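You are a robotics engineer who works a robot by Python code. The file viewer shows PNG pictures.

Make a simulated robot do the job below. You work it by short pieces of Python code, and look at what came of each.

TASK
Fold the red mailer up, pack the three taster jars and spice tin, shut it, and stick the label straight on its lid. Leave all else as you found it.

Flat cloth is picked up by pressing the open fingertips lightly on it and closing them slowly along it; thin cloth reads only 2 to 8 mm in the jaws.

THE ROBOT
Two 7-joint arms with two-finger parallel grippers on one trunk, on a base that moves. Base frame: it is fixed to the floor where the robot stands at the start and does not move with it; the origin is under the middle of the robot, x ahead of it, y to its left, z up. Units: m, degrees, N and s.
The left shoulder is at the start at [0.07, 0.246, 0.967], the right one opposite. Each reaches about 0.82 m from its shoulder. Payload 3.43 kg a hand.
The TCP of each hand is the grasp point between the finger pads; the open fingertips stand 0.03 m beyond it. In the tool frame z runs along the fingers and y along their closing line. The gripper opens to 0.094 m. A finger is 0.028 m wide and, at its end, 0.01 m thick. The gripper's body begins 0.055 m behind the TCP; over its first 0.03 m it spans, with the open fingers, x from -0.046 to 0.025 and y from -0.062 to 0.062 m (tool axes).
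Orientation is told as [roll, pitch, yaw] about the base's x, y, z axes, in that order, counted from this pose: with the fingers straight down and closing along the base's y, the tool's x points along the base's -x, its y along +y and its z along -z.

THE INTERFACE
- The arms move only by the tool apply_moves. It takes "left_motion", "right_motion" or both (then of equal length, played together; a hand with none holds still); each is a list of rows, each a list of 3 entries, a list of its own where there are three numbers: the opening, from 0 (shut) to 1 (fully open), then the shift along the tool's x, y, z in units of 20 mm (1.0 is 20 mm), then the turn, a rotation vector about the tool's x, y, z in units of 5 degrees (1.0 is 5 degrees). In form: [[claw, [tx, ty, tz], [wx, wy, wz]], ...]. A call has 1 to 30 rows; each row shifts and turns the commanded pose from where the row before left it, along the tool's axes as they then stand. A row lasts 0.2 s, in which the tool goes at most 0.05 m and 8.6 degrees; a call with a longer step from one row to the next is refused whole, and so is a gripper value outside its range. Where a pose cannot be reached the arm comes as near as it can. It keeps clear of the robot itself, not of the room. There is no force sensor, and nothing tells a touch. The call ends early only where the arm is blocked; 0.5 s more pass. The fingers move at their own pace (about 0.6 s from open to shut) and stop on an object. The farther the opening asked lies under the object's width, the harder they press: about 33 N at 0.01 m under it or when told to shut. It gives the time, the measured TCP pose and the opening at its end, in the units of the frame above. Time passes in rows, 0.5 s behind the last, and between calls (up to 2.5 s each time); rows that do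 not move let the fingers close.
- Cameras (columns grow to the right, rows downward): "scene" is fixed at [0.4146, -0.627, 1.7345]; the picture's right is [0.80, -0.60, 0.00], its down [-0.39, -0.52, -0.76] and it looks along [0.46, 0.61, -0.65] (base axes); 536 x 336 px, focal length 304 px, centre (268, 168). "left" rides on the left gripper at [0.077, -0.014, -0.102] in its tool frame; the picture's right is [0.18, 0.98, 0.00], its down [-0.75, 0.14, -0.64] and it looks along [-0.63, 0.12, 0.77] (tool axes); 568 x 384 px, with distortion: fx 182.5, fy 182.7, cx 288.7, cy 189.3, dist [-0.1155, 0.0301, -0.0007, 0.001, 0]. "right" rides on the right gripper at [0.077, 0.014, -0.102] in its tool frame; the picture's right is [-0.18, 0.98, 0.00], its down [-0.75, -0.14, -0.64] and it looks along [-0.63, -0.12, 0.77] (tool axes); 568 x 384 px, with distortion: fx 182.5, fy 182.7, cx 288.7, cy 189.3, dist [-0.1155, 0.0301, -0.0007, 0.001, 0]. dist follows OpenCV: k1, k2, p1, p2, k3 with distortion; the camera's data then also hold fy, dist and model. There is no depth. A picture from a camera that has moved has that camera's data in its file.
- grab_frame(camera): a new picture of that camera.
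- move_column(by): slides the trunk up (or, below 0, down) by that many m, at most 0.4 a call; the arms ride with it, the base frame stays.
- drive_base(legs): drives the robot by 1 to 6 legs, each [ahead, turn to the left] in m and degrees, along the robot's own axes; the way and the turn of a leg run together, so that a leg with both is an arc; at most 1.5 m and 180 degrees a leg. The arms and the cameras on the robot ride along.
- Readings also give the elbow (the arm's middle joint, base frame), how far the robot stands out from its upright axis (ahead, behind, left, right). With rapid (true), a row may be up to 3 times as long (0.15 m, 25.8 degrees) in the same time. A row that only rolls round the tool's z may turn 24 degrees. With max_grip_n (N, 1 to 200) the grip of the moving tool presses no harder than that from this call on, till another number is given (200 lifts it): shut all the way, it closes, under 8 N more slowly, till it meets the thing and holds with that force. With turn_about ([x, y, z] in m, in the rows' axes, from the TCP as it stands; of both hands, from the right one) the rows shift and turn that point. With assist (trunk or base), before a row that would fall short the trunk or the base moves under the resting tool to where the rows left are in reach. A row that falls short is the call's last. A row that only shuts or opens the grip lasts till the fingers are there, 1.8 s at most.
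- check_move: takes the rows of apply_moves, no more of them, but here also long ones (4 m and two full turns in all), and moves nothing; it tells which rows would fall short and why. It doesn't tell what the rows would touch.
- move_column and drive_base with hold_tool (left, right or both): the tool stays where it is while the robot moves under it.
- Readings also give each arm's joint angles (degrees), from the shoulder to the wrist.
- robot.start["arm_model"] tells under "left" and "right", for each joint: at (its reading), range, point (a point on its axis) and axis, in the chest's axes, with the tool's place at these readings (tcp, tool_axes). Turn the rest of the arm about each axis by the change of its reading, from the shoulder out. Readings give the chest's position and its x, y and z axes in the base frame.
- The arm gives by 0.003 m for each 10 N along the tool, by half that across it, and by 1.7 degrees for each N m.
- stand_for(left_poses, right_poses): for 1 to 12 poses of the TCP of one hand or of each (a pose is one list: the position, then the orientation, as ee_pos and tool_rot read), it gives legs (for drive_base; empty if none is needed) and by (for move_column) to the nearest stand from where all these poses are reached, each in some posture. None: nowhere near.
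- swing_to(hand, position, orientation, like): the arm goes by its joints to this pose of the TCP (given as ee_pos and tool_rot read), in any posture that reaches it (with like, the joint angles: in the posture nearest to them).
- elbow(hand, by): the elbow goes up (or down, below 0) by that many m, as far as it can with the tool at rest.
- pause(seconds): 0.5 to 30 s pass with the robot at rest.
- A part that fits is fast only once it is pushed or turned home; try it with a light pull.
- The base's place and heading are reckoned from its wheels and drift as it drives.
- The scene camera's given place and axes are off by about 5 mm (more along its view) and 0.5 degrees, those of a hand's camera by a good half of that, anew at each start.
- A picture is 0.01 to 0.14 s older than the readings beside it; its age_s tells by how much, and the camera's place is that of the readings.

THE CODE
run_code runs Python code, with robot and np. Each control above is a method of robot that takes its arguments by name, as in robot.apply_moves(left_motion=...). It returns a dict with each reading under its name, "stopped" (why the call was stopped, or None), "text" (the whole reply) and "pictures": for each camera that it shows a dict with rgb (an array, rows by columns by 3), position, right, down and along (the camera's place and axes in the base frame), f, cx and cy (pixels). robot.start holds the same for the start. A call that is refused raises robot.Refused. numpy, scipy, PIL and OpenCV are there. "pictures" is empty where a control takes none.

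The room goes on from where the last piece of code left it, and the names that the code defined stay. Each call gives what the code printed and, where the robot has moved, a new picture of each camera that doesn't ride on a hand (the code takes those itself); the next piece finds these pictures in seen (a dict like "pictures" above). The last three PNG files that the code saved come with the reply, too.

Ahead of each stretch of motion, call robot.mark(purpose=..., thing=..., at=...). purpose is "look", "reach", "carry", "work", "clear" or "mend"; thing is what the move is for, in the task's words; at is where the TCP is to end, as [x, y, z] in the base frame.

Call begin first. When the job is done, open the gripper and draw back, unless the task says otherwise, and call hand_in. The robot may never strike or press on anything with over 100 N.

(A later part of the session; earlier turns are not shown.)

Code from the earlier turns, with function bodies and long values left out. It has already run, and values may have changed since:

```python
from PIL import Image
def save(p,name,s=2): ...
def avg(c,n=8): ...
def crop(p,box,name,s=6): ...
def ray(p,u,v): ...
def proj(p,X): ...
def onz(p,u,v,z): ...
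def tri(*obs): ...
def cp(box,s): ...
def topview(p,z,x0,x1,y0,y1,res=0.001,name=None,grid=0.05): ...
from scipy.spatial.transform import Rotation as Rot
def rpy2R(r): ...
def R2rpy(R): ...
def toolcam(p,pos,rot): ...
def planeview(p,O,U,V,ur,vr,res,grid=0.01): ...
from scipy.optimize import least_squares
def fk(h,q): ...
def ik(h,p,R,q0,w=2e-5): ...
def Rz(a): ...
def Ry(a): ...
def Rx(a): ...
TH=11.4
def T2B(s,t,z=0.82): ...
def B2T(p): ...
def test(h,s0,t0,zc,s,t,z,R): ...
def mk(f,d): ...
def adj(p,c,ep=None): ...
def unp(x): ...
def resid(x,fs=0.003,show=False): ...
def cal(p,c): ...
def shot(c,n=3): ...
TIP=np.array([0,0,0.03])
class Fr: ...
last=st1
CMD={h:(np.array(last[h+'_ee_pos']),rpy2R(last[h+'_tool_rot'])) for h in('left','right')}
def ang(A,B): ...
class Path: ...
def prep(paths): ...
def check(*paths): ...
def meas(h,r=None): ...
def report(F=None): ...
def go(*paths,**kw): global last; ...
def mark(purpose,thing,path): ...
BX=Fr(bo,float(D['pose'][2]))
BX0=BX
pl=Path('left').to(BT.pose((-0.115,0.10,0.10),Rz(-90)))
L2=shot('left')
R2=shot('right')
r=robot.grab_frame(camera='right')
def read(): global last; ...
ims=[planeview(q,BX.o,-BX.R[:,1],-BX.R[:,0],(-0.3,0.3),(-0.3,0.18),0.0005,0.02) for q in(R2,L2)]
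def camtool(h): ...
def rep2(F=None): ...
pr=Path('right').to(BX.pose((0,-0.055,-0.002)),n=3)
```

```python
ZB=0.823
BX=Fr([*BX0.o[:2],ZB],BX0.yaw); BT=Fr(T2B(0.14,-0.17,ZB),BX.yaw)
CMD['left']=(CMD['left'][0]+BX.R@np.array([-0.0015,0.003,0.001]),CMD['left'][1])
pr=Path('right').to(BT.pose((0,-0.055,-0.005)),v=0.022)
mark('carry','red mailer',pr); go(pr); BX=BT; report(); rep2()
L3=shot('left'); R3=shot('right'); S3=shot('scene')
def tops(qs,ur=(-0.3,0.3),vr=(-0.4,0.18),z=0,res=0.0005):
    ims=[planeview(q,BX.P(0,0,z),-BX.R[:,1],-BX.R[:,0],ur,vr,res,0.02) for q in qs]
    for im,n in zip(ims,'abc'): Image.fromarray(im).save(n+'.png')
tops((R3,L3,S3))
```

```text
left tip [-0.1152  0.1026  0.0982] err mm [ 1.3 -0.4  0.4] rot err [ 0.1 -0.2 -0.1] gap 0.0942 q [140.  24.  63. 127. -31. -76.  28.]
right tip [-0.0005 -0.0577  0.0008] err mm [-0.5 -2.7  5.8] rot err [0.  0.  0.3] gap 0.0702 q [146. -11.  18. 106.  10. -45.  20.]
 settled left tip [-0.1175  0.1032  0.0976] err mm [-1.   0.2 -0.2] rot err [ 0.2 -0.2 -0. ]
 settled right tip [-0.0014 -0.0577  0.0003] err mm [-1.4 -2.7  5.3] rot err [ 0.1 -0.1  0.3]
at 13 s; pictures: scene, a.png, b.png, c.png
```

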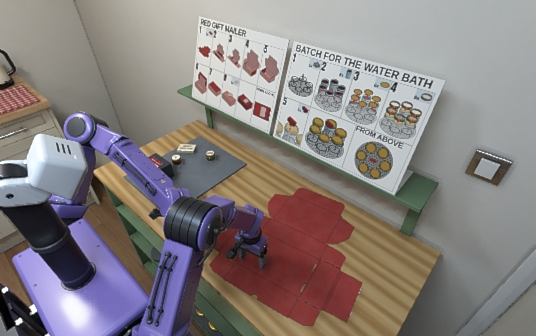

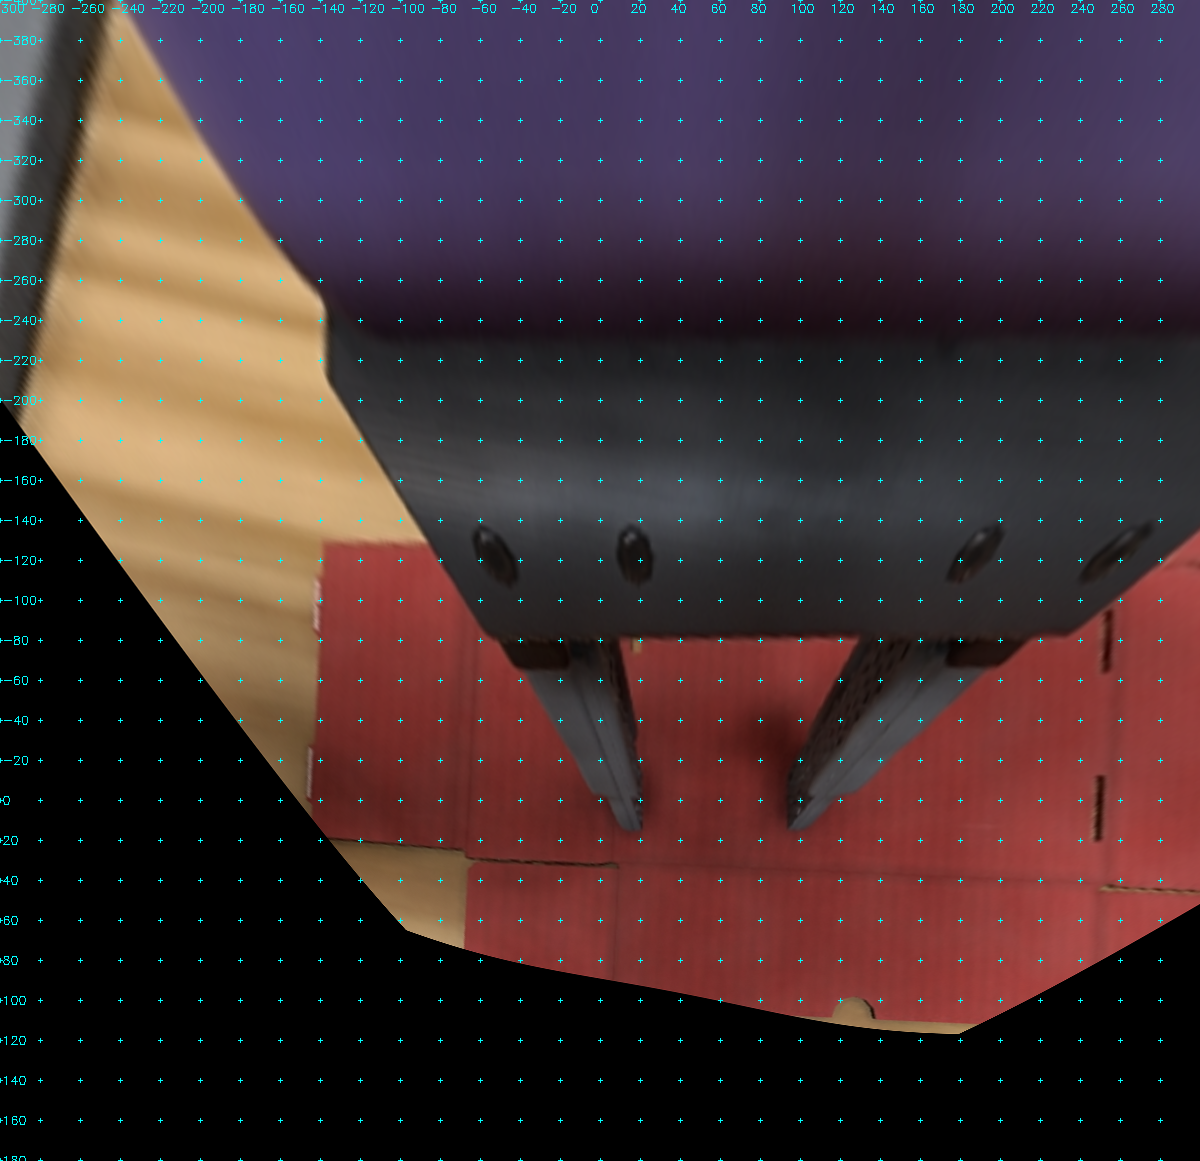

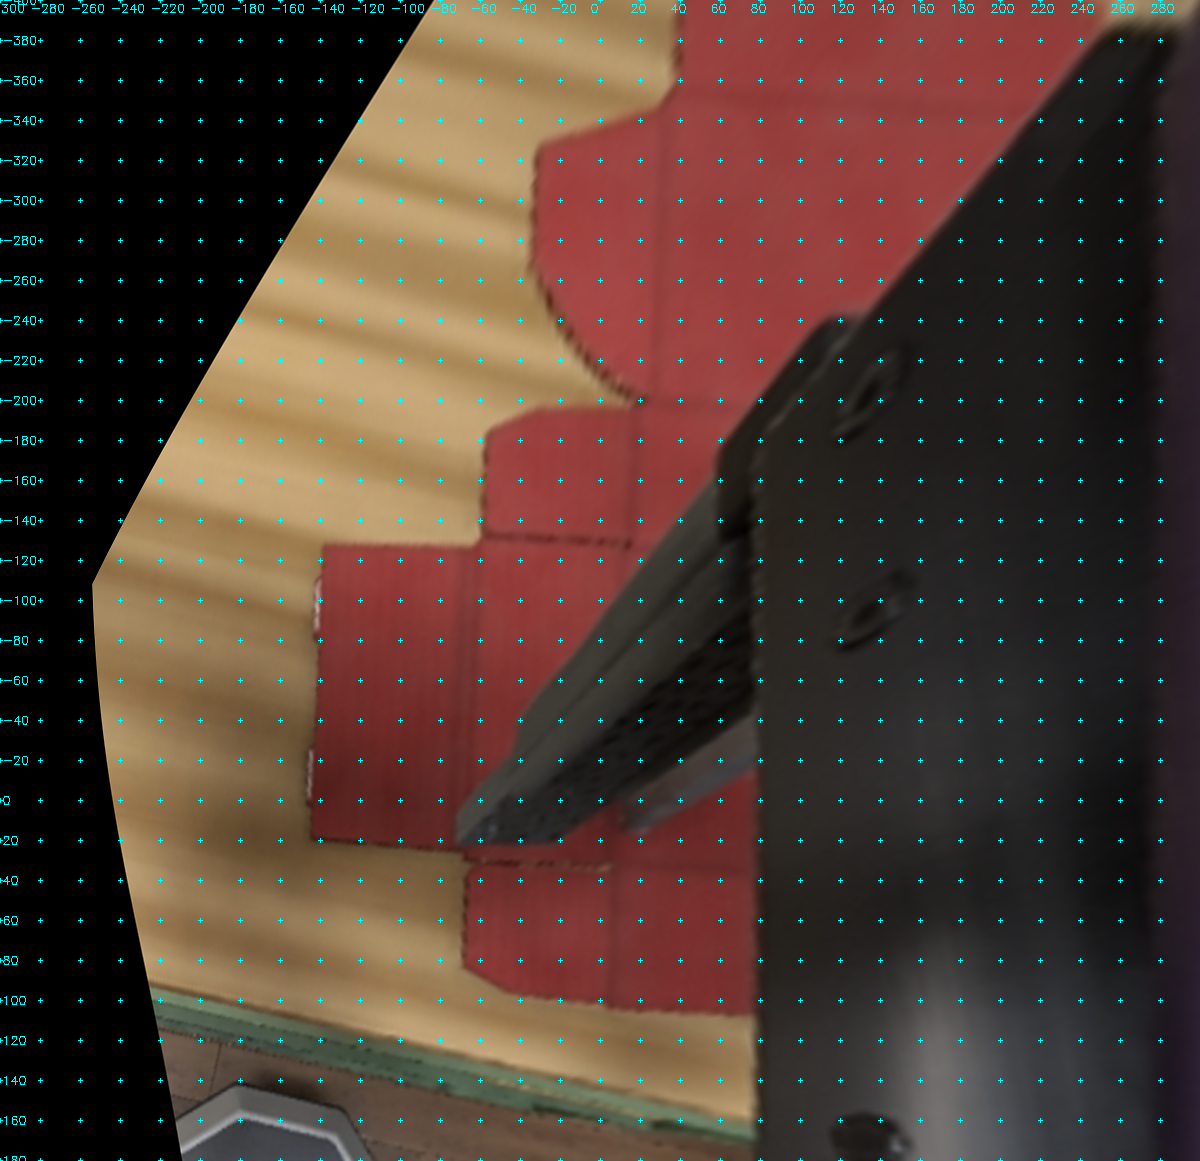

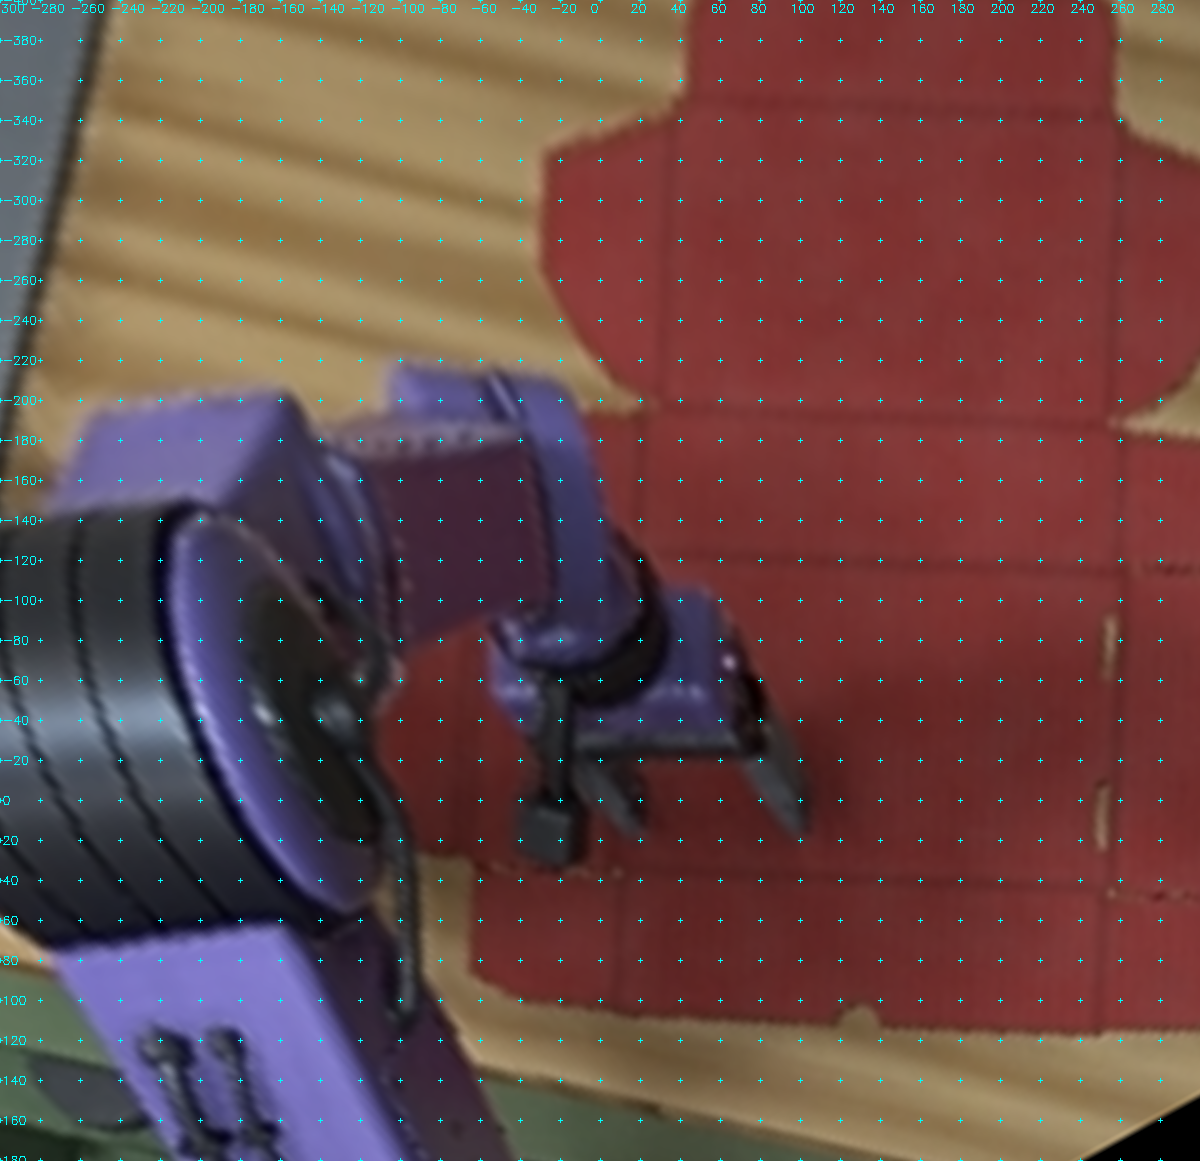

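```python
BX=Fr(BT.P(0.042,-0.134,0),BT.yaw-2.7)
pr=Path('right').to(BX.pose((0,-0.055,0.007)),via=[BT.P(0,-0.06,0.025),BX.P(0,-0.055,0.02)],v=0.03)
mark('mend','red mailer',pr); go(pr); report(); rep2()
R3=shot('right'); tops((R3,),vr=(-0.2,0.18))
```

```text
left tip [-0.1682  0.2284  0.098 ] err mm [ 1.3 -0.9  0.2] rot err [ 0.1 -0.2 -0.1] gap 0.0942 q [140.  24.  63. 127. -31. -76.  28.]
right tip [-0.0002 -0.0558  0.0075] err mm [-0.2 -0.8  0.5] rot err [ 0.  -0.2  0. ] gap 0.0708 q [139.   1.   6.  95.   8. -52.  11.]
 settled left tip [-0.1705  0.229   0.0984] err mm [-1.  -0.3  0.6] rot err [ 0.  -0.1 -0. ]
 settled right tip [-0.001  -0.0574  0.0071] err mm [-1.  -2.4  0.1] rot err [ 0.  -0.2  0.1]
at 15 s; pictures: scene, a.png
```

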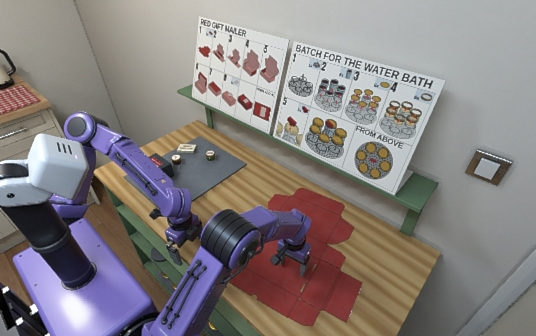

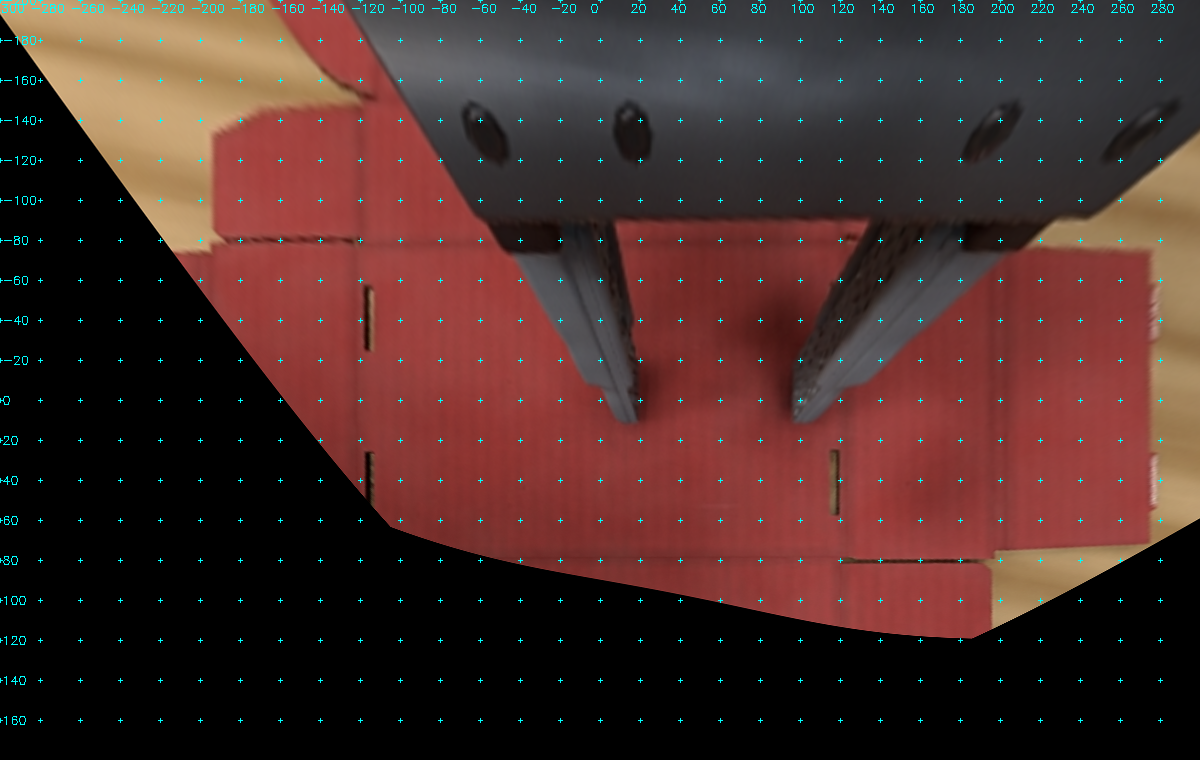

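```python
im=planeview(R3,BX.P(0,0,0),-BX.R[:,1],-BX.R[:,0],(-0.13,-0.10),(-0.07,0.06),0.00015,0.005)
im2=planeview(R3,BX.P(0,0,0),-BX.R[:,1],-BX.R[:,0],(0.10,0.20),(-0.03,0.10),0.00015,0.005)
Image.fromarray(np.hstack([im,im2])).save('a.png'); print(BX.inv(R3['position']))
OUT=np.array([0,-0.048,0.03])
RL=Ry(-2)@Rz(-90)
pr=Path('right').to(BX.pose((0,-0.055,-0.004)),n=3)
pl=Path('left').to(BX.pose((-0.156,0.09,0.012),RL,OUT),via=[BX.P(-0.11,0.10,0.08)])
for th in range(0,91,15):
    pl.add(BX.pose((-0.0795-0.0725*np.cos(np.radians(th))-0.003,0.09,0.0725*np.sin(np.radians(th))),RL,OUT))
check(pl,pr)
```

```text
[-0.0763 -0.0402  0.1348]
check 14 rows: every row is in reach
at 15 s; pictures: scene, a.png
```

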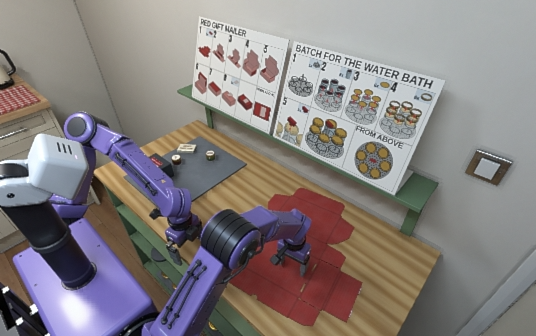

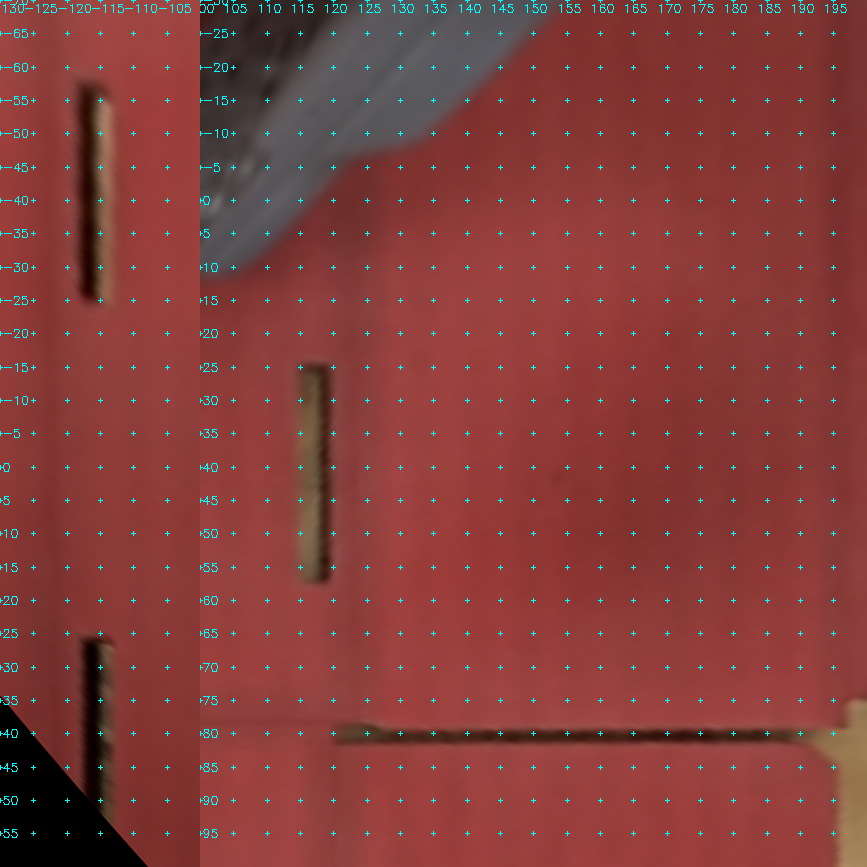

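```python
RL=Ry(-2.5)@Rz(-90)
pr=Path('right').to(BX.pose((0,-0.055,-0.004)),n=3)
pl=Path('left').to(BX.pose((-0.156,0.09,0.010),RL,OUT),via=[BX.P(-0.11,0.10,0.07)])
mark('reach','front wall of the red mailer',pl); go(pl,pr); report(); rep2()
L4=shot('left'); R4=shot('right'); tops((L4,),ur=(-0.3,0.05),vr=(-0.1,0.2),res=0.0003); save(L4,'b.png'); save(R4,'c.png')
```

```text
left tip [-0.1063  0.0886  0.0109] err mm [ 1.8 -1.4 -1.2] rot err [0.1 0.1 0.1] gap 0.0942 q [122.  -5.  60.  93. -38. -72.  22.]
right tip [-0.0008 -0.0565  0.0002] err mm [-0.8 -1.5  4.2] rot err [ 0.  -0.2  0. ] gap 0.0707 q [138.   1.   6.  94.   7. -51.  11.]
 settled left tip [-0.1077  0.0888  0.01  ] err mm [ 0.3 -1.2 -2.1] rot err [0.3 0.1 0.1]
 settled right tip [-0.0014 -0.0577 -0.0004] err mm [-1.4 -2.7  3.6] rot err [ 0.1 -0.2 -0. ]
at 17 s; pictures: scene, a.png, b.png, c.png
```

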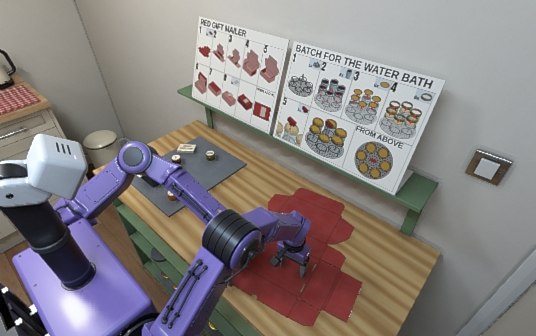

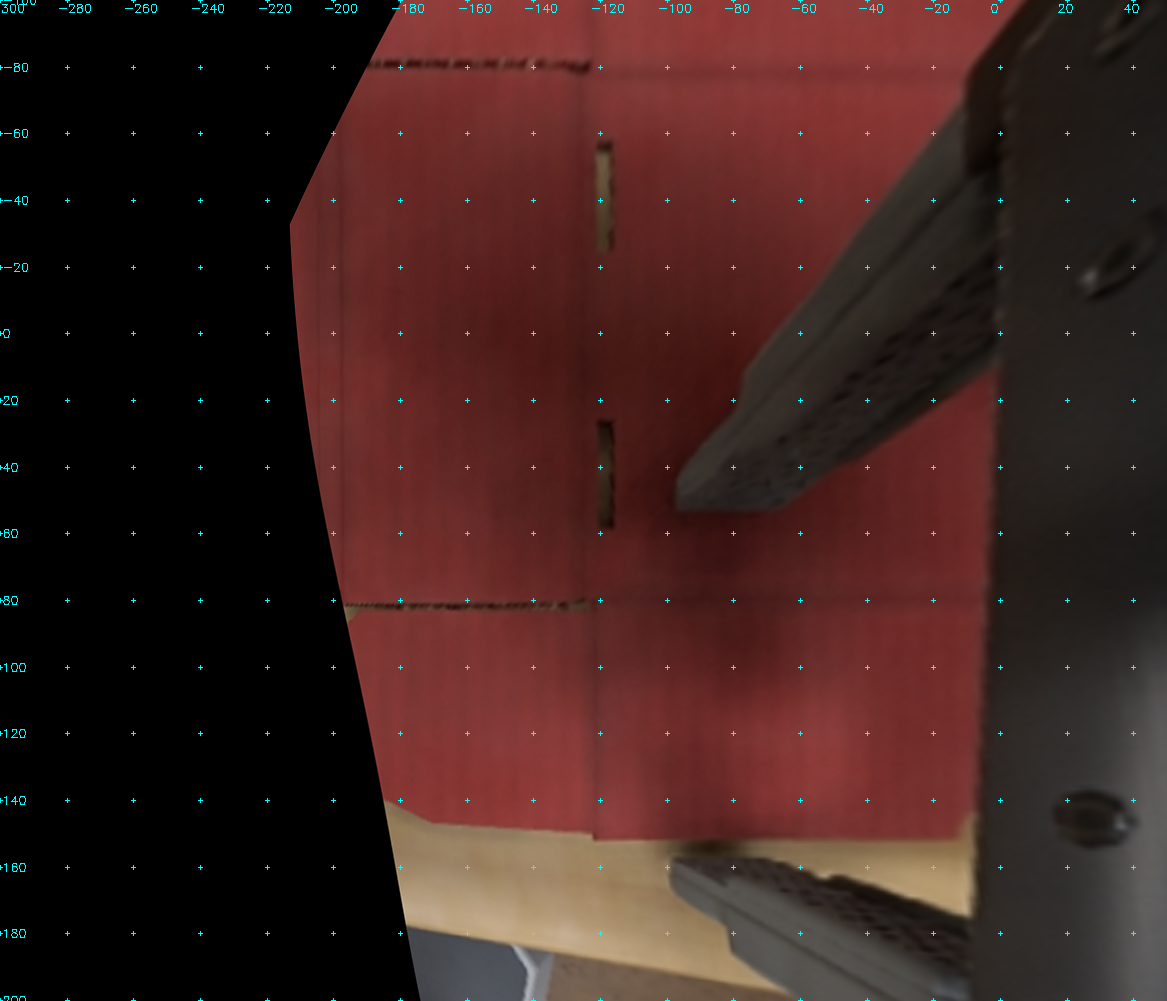

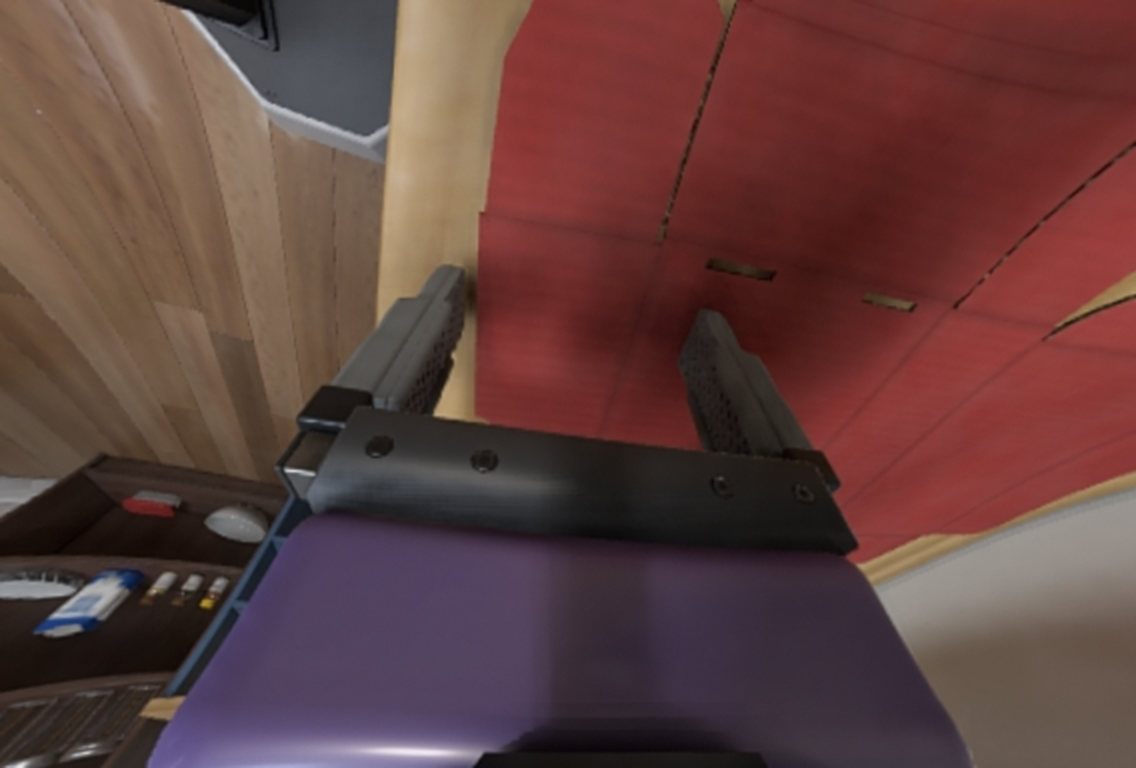

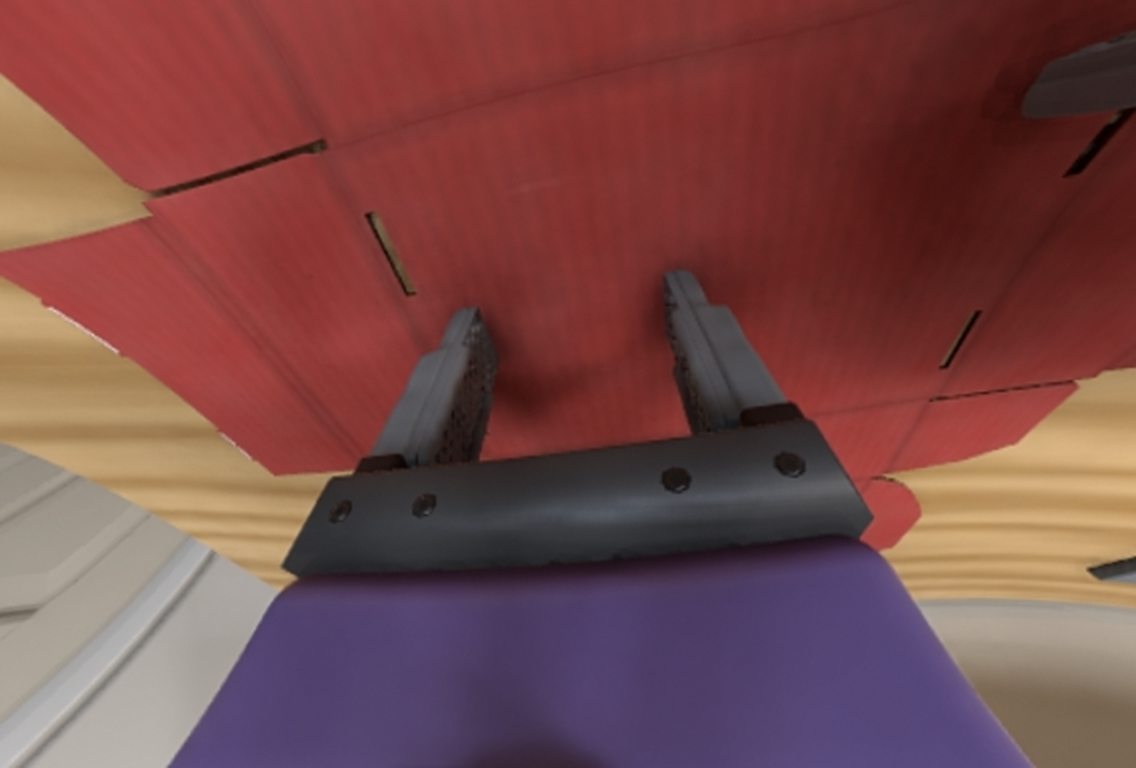

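```python
CMD['left']=(CMD['left'][0]+BX.R@np.array([0.001,-0.001,-0.0015]),CMD['left'][1])
pl=Path('left').to(BX.pose((-0.155,0.09,-0.0035),RL,OUT),n=3).wait(1).wait(1,0.78)
mark('reach','front wall of the red mailer',pl); go(pl,max_grip_n=4); report(); rep2()
L4=shot('left'); tops((L4,),ur=(-0.3,0.05),vr=(-0.1,0.2),res=0.0003)
```

```text
left tip [-0.1083  0.0895 -0.0007] err mm [-1.2 -0.5  0.7] rot err [-0.1  0.1  0. ] gap 0.073 q [121.  -5.  59.  94. -40. -70.  22.]
right tip [-0.0006 -0.0562  0.0003] err mm [-0.6 -1.2  4.3] rot err [ 0.  -0.3  0. ] gap 0.0708 q [138.   1.   6.  94.   7. -51.  11.]
 settled left tip [-0.1095  0.0907 -0.0009] err mm [-2.4  0.7  0.5] rot err [ 0.1  0.1 -0.2]
 settled right tip [-0.0011 -0.0575 -0.0003] err mm [-1.1 -2.5  3.7] rot err [ 0.1 -0.2 -0.1]
at 20 s; pictures: scene, a.png
```

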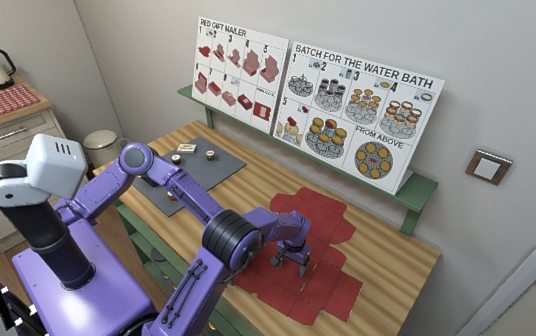

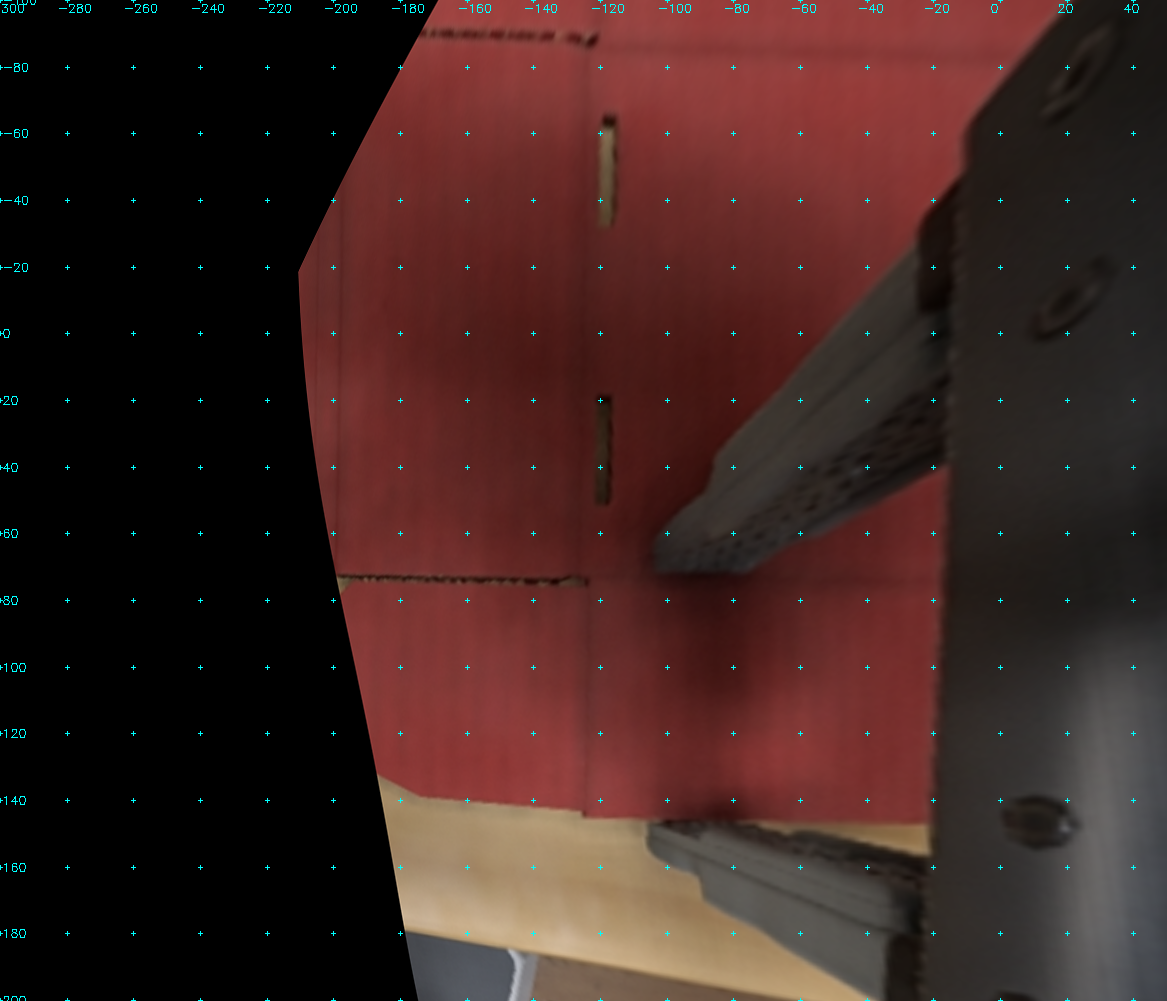

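```python
BX=Fr(BX.P(0.005,0.0005,0),BX.yaw-1.1)
def rel(h,d,F=None): F=F or BX; return (CMD[h][0]+F.R@np.array(d,float),CMD[h][1])
pr=Path('right').to(rel('right',(0,0,-0.004)),n=1)
mark('work','front wall of the red mailer',pr); go(pr)
pl=Path('left').wait(1,0.6)
for th in (2.5,5,9,15,22,30):
    t=np.radians(th); pl.add(rel('left',(0.0725*(1-np.cos(t)),0,0.0725*np.sin(t))))
mark('work','front wall of the red mailer',pl); go(pl,max_grip_n=1.5); report(); rep2()
L4=shot('left'); R4=shot('right'); save(L4,'b.png'); save(R4,'c.png')
```

```text
left tip [-0.1039  0.0869  0.0362] err mm [ 0.2 -0.5  1.4] rot err [0.1 0.  0. ] gap 0.0565 q [123.  -3.  62.  92. -36. -75.  21.]
right tip [-0.0036 -0.0564 -0.0005] err mm [ 0.4 -0.8  7.5] rot err [ 0.  -0.3  0. ] gap 0.0709 q [138.   1.   6.  94.   7. -51.  11.]
 settled left tip [-0.1049  0.0874  0.0348] err mm [-0.8  0.1 -0. ] rot err [0.2 0.  0.1]
 settled right tip [-0.0055 -0.058  -0.0003] err mm [-1.6 -2.4  7.7] rot err [-0.1 -0.3 -0. ]
at 28 s; pictures: scene, b.png, c.png
```

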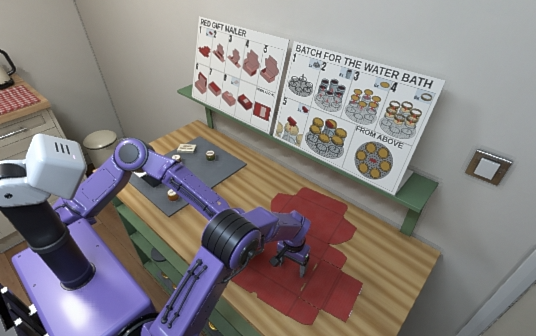

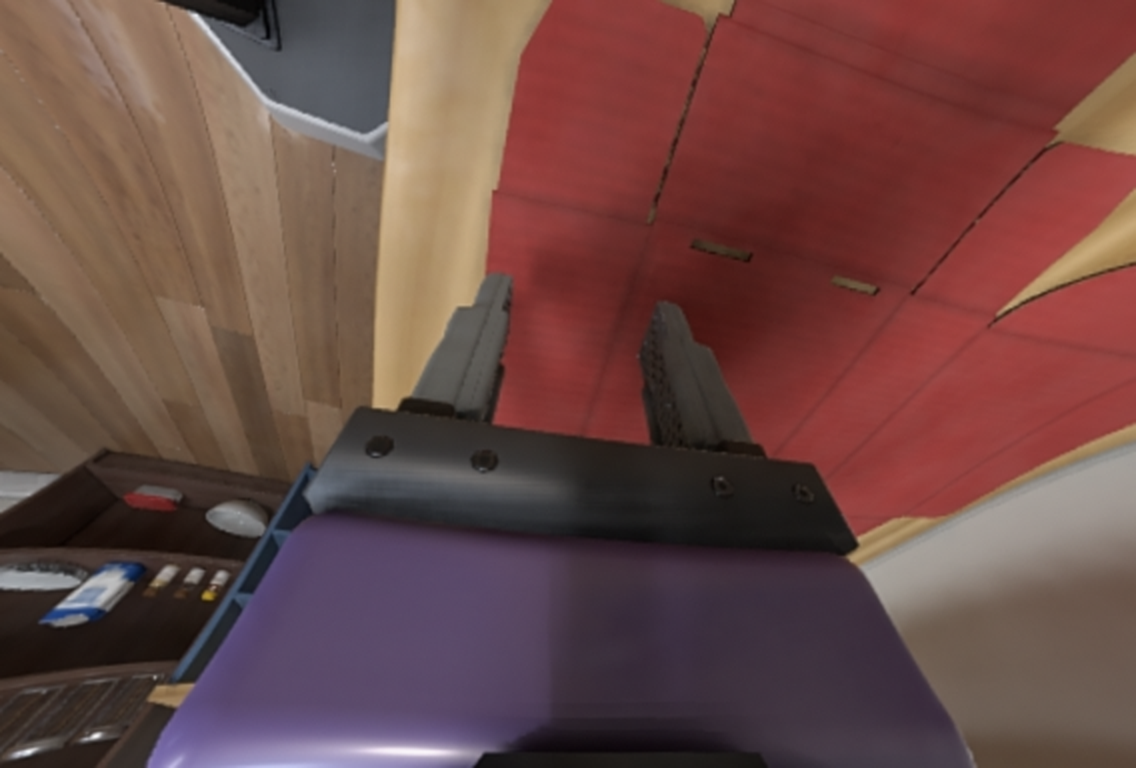

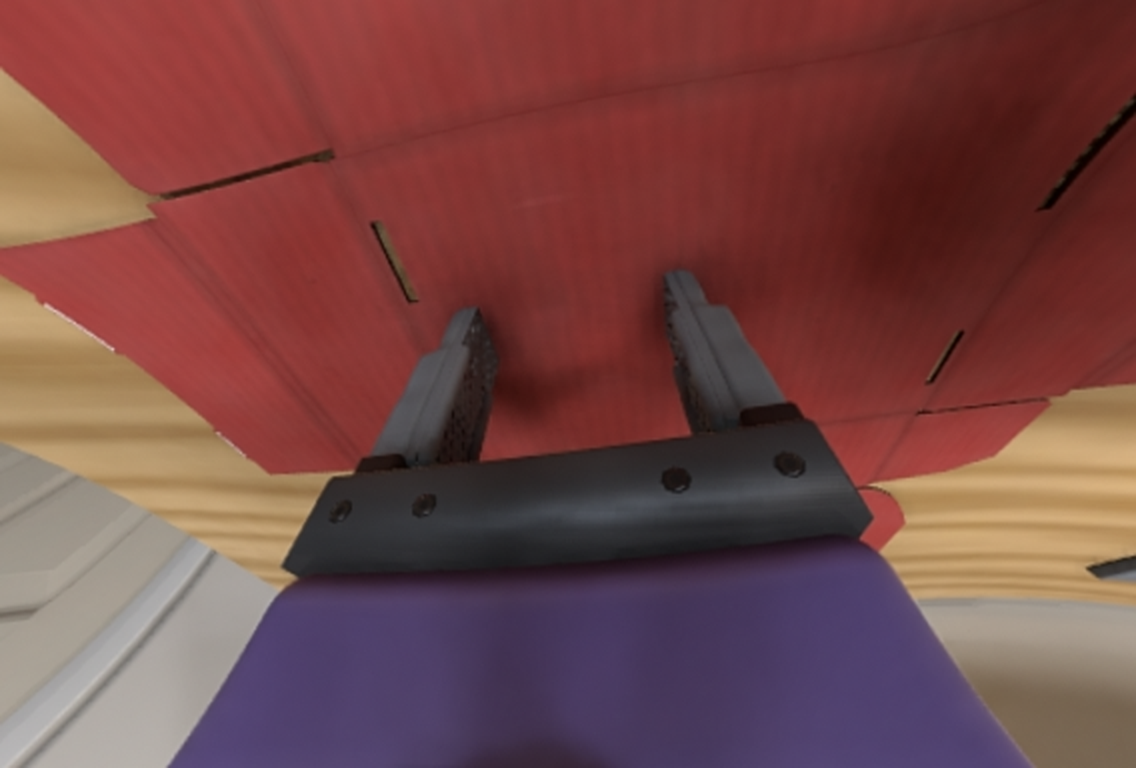

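```python
from scipy.ndimage import map_coordinates
# free edges of each panel, left half (a,b) mm, with outward normal
EDG={'F':[((-152,14),(-152,120),(-1,0))],
 'FE':[((-133,196),(-88,196),(0,1))],
 'BE':[((133,196),(88,196),(0,1))],
 'I':[((-77,207),(-72.8,274),(-1,.06)),((77,207),(72.8,274),(1,.06)),((-22,275.3),(22,275.3),(0,1))],
 'D':[((230,177),(275,177),(0,1))],
 'S':[((-55,114.8),(-29,114.8),(0,1)),((29,114.8),(55,114.8),(0,1)),((-55,119.5),(-29,119.5),(0,-1)),((29,119.5),(55,119.5),(0,-1)),((-57.5,116.5),(-57.5,117.5),(1,0)),((-25.5,116.5),(-25.5,117.5),(-1,0)),((57.5,116.5),(57.5,117.5),(-1,0)),((25.5,116.5),(25.5,117.5),(1,0))]}
def redness(im):
    im=im.astype(float)+4; return (im[...,0]-im[...,1])/(im[...,0]+im[...,1])-0.6*np.abs(im[...,1]-im[...,2])/(im[...,1]+im[...,2])
def fitbox(qs,panels,F,rng=(0.02,0.006,0.003)):
    for W in rng:
        A=[];y=[]
        for q in qs:
            rd=redness(q['rgb'])
            for pn in panels:
                k,sd=pn.split('_'); sg=1 if sd=='L' else -1
                for p0,p1,n in EDG[k]:
                    n=np.array([n[0],n[1]*sg],float); n/=np.linalg.norm(n)
                    for u in np.linspace(0,1,8 if k!='S' else 4):
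                        p=(np.array(p0)*(1-u)+np.array(p1)*u)*[.001,.001*sg]
                        ts=np.arange(-W-.002,W+.002,0.00025)
                        X=F.o+(np.c_[p+ts[:,None]*n,0*ts])@F.R.T
                        if ((X-q['position'])@q['along']).min()<0.02: continue
                        uv=proj(q,X)
                        if uv.min()<1 or uv[:,0].max()>rd.shape[1]-2 or uv[:,1].max()>rd.shape[0]-2: continue
                        v=map_coordinates(rd,uv[:,::-1].T,order=1); rgb=np.stack([map_coordinates(q['rgb'][...,c].astype(float),uv[:,::-1].T,order=1) for c in range(3)],1)
                        th=0.2
                        c=[i for i in range(8,len(ts)-9) if v[i]>th>=v[i+1] and v[i-8]>0.27 and rgb[i+8,0]>1.35*rgb[i+8,2]]
                        if not c: continue
                        i=min(c,key=lambda i:abs(ts[i])); A.append([n[0],n[1],-n[0]*p[1]+n[1]*p[0]]); y.append(ts[i]+0.000125)
        A=np.array(A);y=np.array(y)
        if len(y)<5: print('too few'); return F
        s_=least_squares(lambda x:np.r_[A@x-y,x*[.02,.02,.005]],np.zeros(3),loss='soft_l1',f_scale=0.001).x
        F=Fr(F.P(s_[0],s_[1],0),F.yaw+np.degrees(s_[2]))
    print('fit n',len(y),'rms mm',round(1000*np.sqrt(np.mean((A@s_-y)**2)),2),'rel',(BX.inv(F.o)*1000).round(1),round(F.yaw-BX.yaw,2),'T',B2T(F.o),round(F.yaw-TH,1)); return F
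ALL=[k+s for k in EDG for s in('_L','_R')]
S4=shot('scene')
for qs in([L4],[R4],[S4],[L4,R4]): Fn=fitbox(qs,ALL,Fr(BX.P(0.006,0,0),BX.yaw-1))
BX=Fn; tops((L4,R4),vr=(-0.3,0.2))
```

```text
fit n 40 rms mm 0.76 rel [0.5 0.2 0. ] -0.69 T [ 0.2167 -0.2892  0.823 ] 8.7
fit n 68 rms mm 1.05 rel [ 2.7 -2.7  0. ] -0.98 T [ 0.2194 -0.2917  0.823 ] 8.4
fit n 61 rms mm 1.13 rel [ 0.2 -0.9  0. ] -0.34 T [ 0.2166 -0.2904  0.823 ] 9.0
fit n 85 rms mm 1.35 rel [ 2.3 -2.1  0. ] -1.0 T [ 0.2189 -0.2912  0.823 ] 8.4
at 28 s; pictures: a.png, b.png
```

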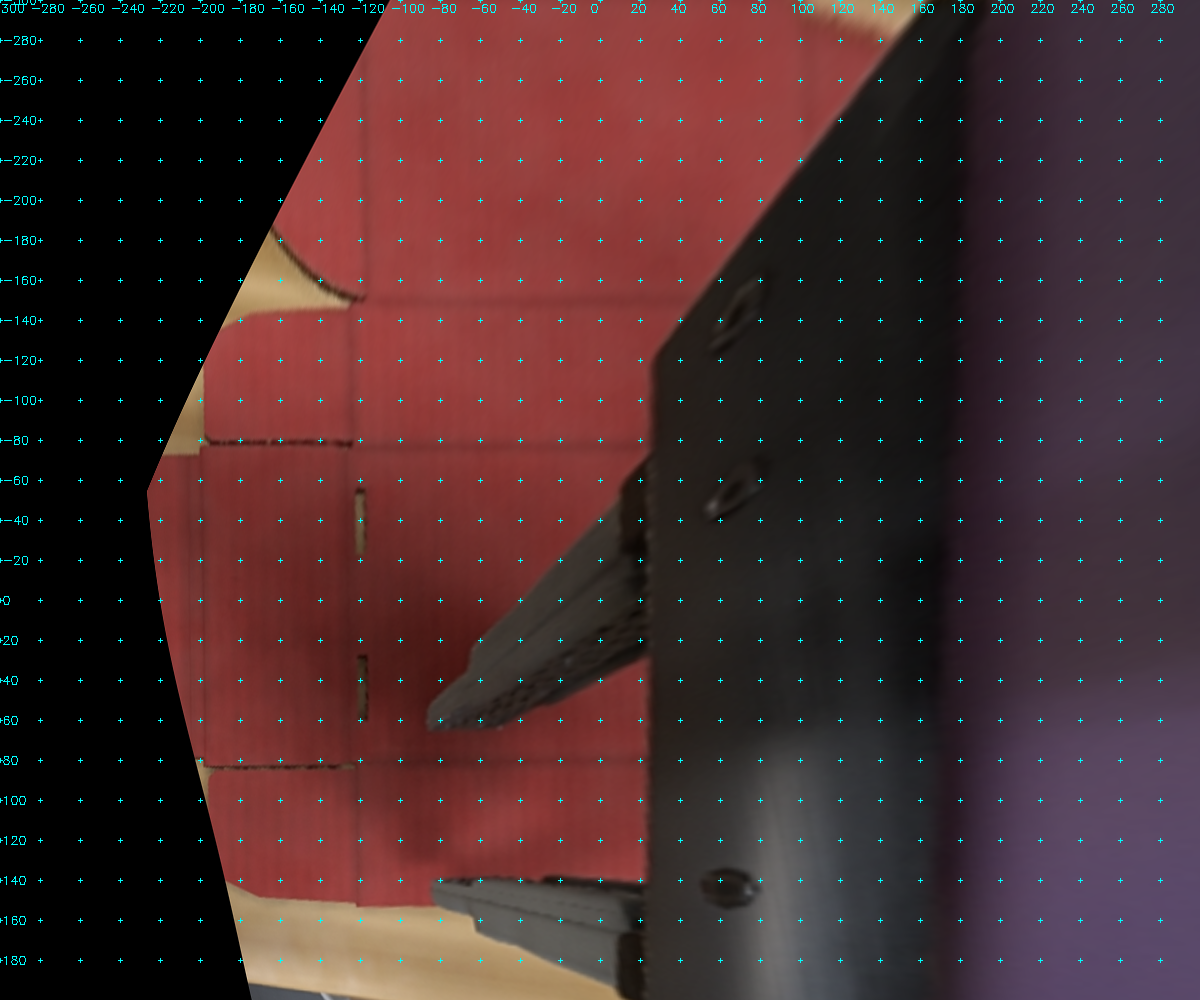

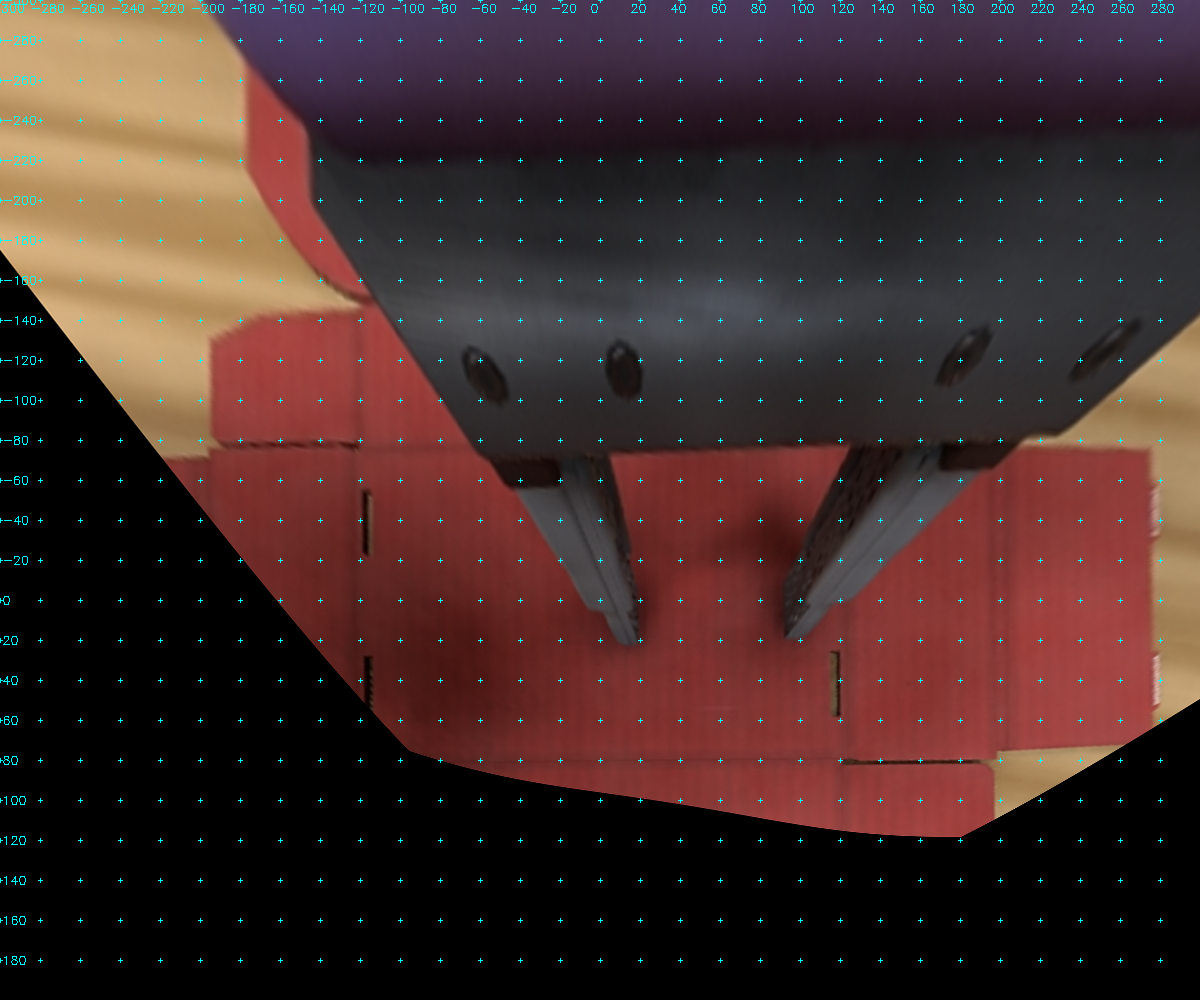

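```python
BX=fitbox([L4],ALL,BX)
RL=Ry(-2.5)@Rz(-90)
pl=Path('left').wait(0)
pl.to(BX.pose((-0.157,0.085,0.006),RL,OUT),g=1.0,gf=(0,.2),n=4,via=[BX.P(-0.110,0.085,0.03)])
for a,z in [(-0.156,-0.001),(-0.155,-0.0037),(-0.1525,-0.0037),(-0.150,-0.0037),(-0.1485,-0.002),(-0.147,0.001),(-0.1455,0.005),(-0.143,0.011),(-0.140,0.019),(-0.136,0.028),(-0.131,0.037)]:
    pl.add(BX.pose((a,0.085,z),RL,OUT))
mark('mend','front wall of the red mailer',pl); go(pl,max_grip_n=200); report(); rep2()
L4=shot('left'); R4=shot('right'); save(L4,'b.png'); save(R4,'c.png'); _=fitbox([R4],ALL[4:],BX)
```

```text
fit n 40 rms mm 0.77 rel [-1.9  2.3  0. ] 0.31 T [ 0.2167 -0.2892  0.823 ] 8.7
left tip [-0.0819  0.0856  0.0409] err mm [1.1 0.6 1.8] rot err [ 0.  -0.2  0.2] gap 0.0937 q [122.  -3.  61.  88. -35. -77.  17.]
right tip [-0.0032 -0.0564 -0.0005] err mm [ 0.5 -0.6  7.5] rot err [ 0.  -0.3  0. ] gap 0.0708 q [138.   1.   6.  94.   7. -51.  11.]
 settled left tip [-0.0825  0.0863  0.0397] err mm [0.5 1.3 0.6] rot err [ 0.1 -0.1  0.2]
 settled right tip [-0.0051 -0.058  -0.0003] err mm [-1.4 -2.2  7.7] rot err [-0.1 -0.3 -0.1]
fit n 63 rms mm 1.13 rel [ 3.6 -2.9  0. ] -0.76 T [ 0.2207 -0.2915  0.823 ] 7.9
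at 32 s; pictures: scene, b.png, c.png
```

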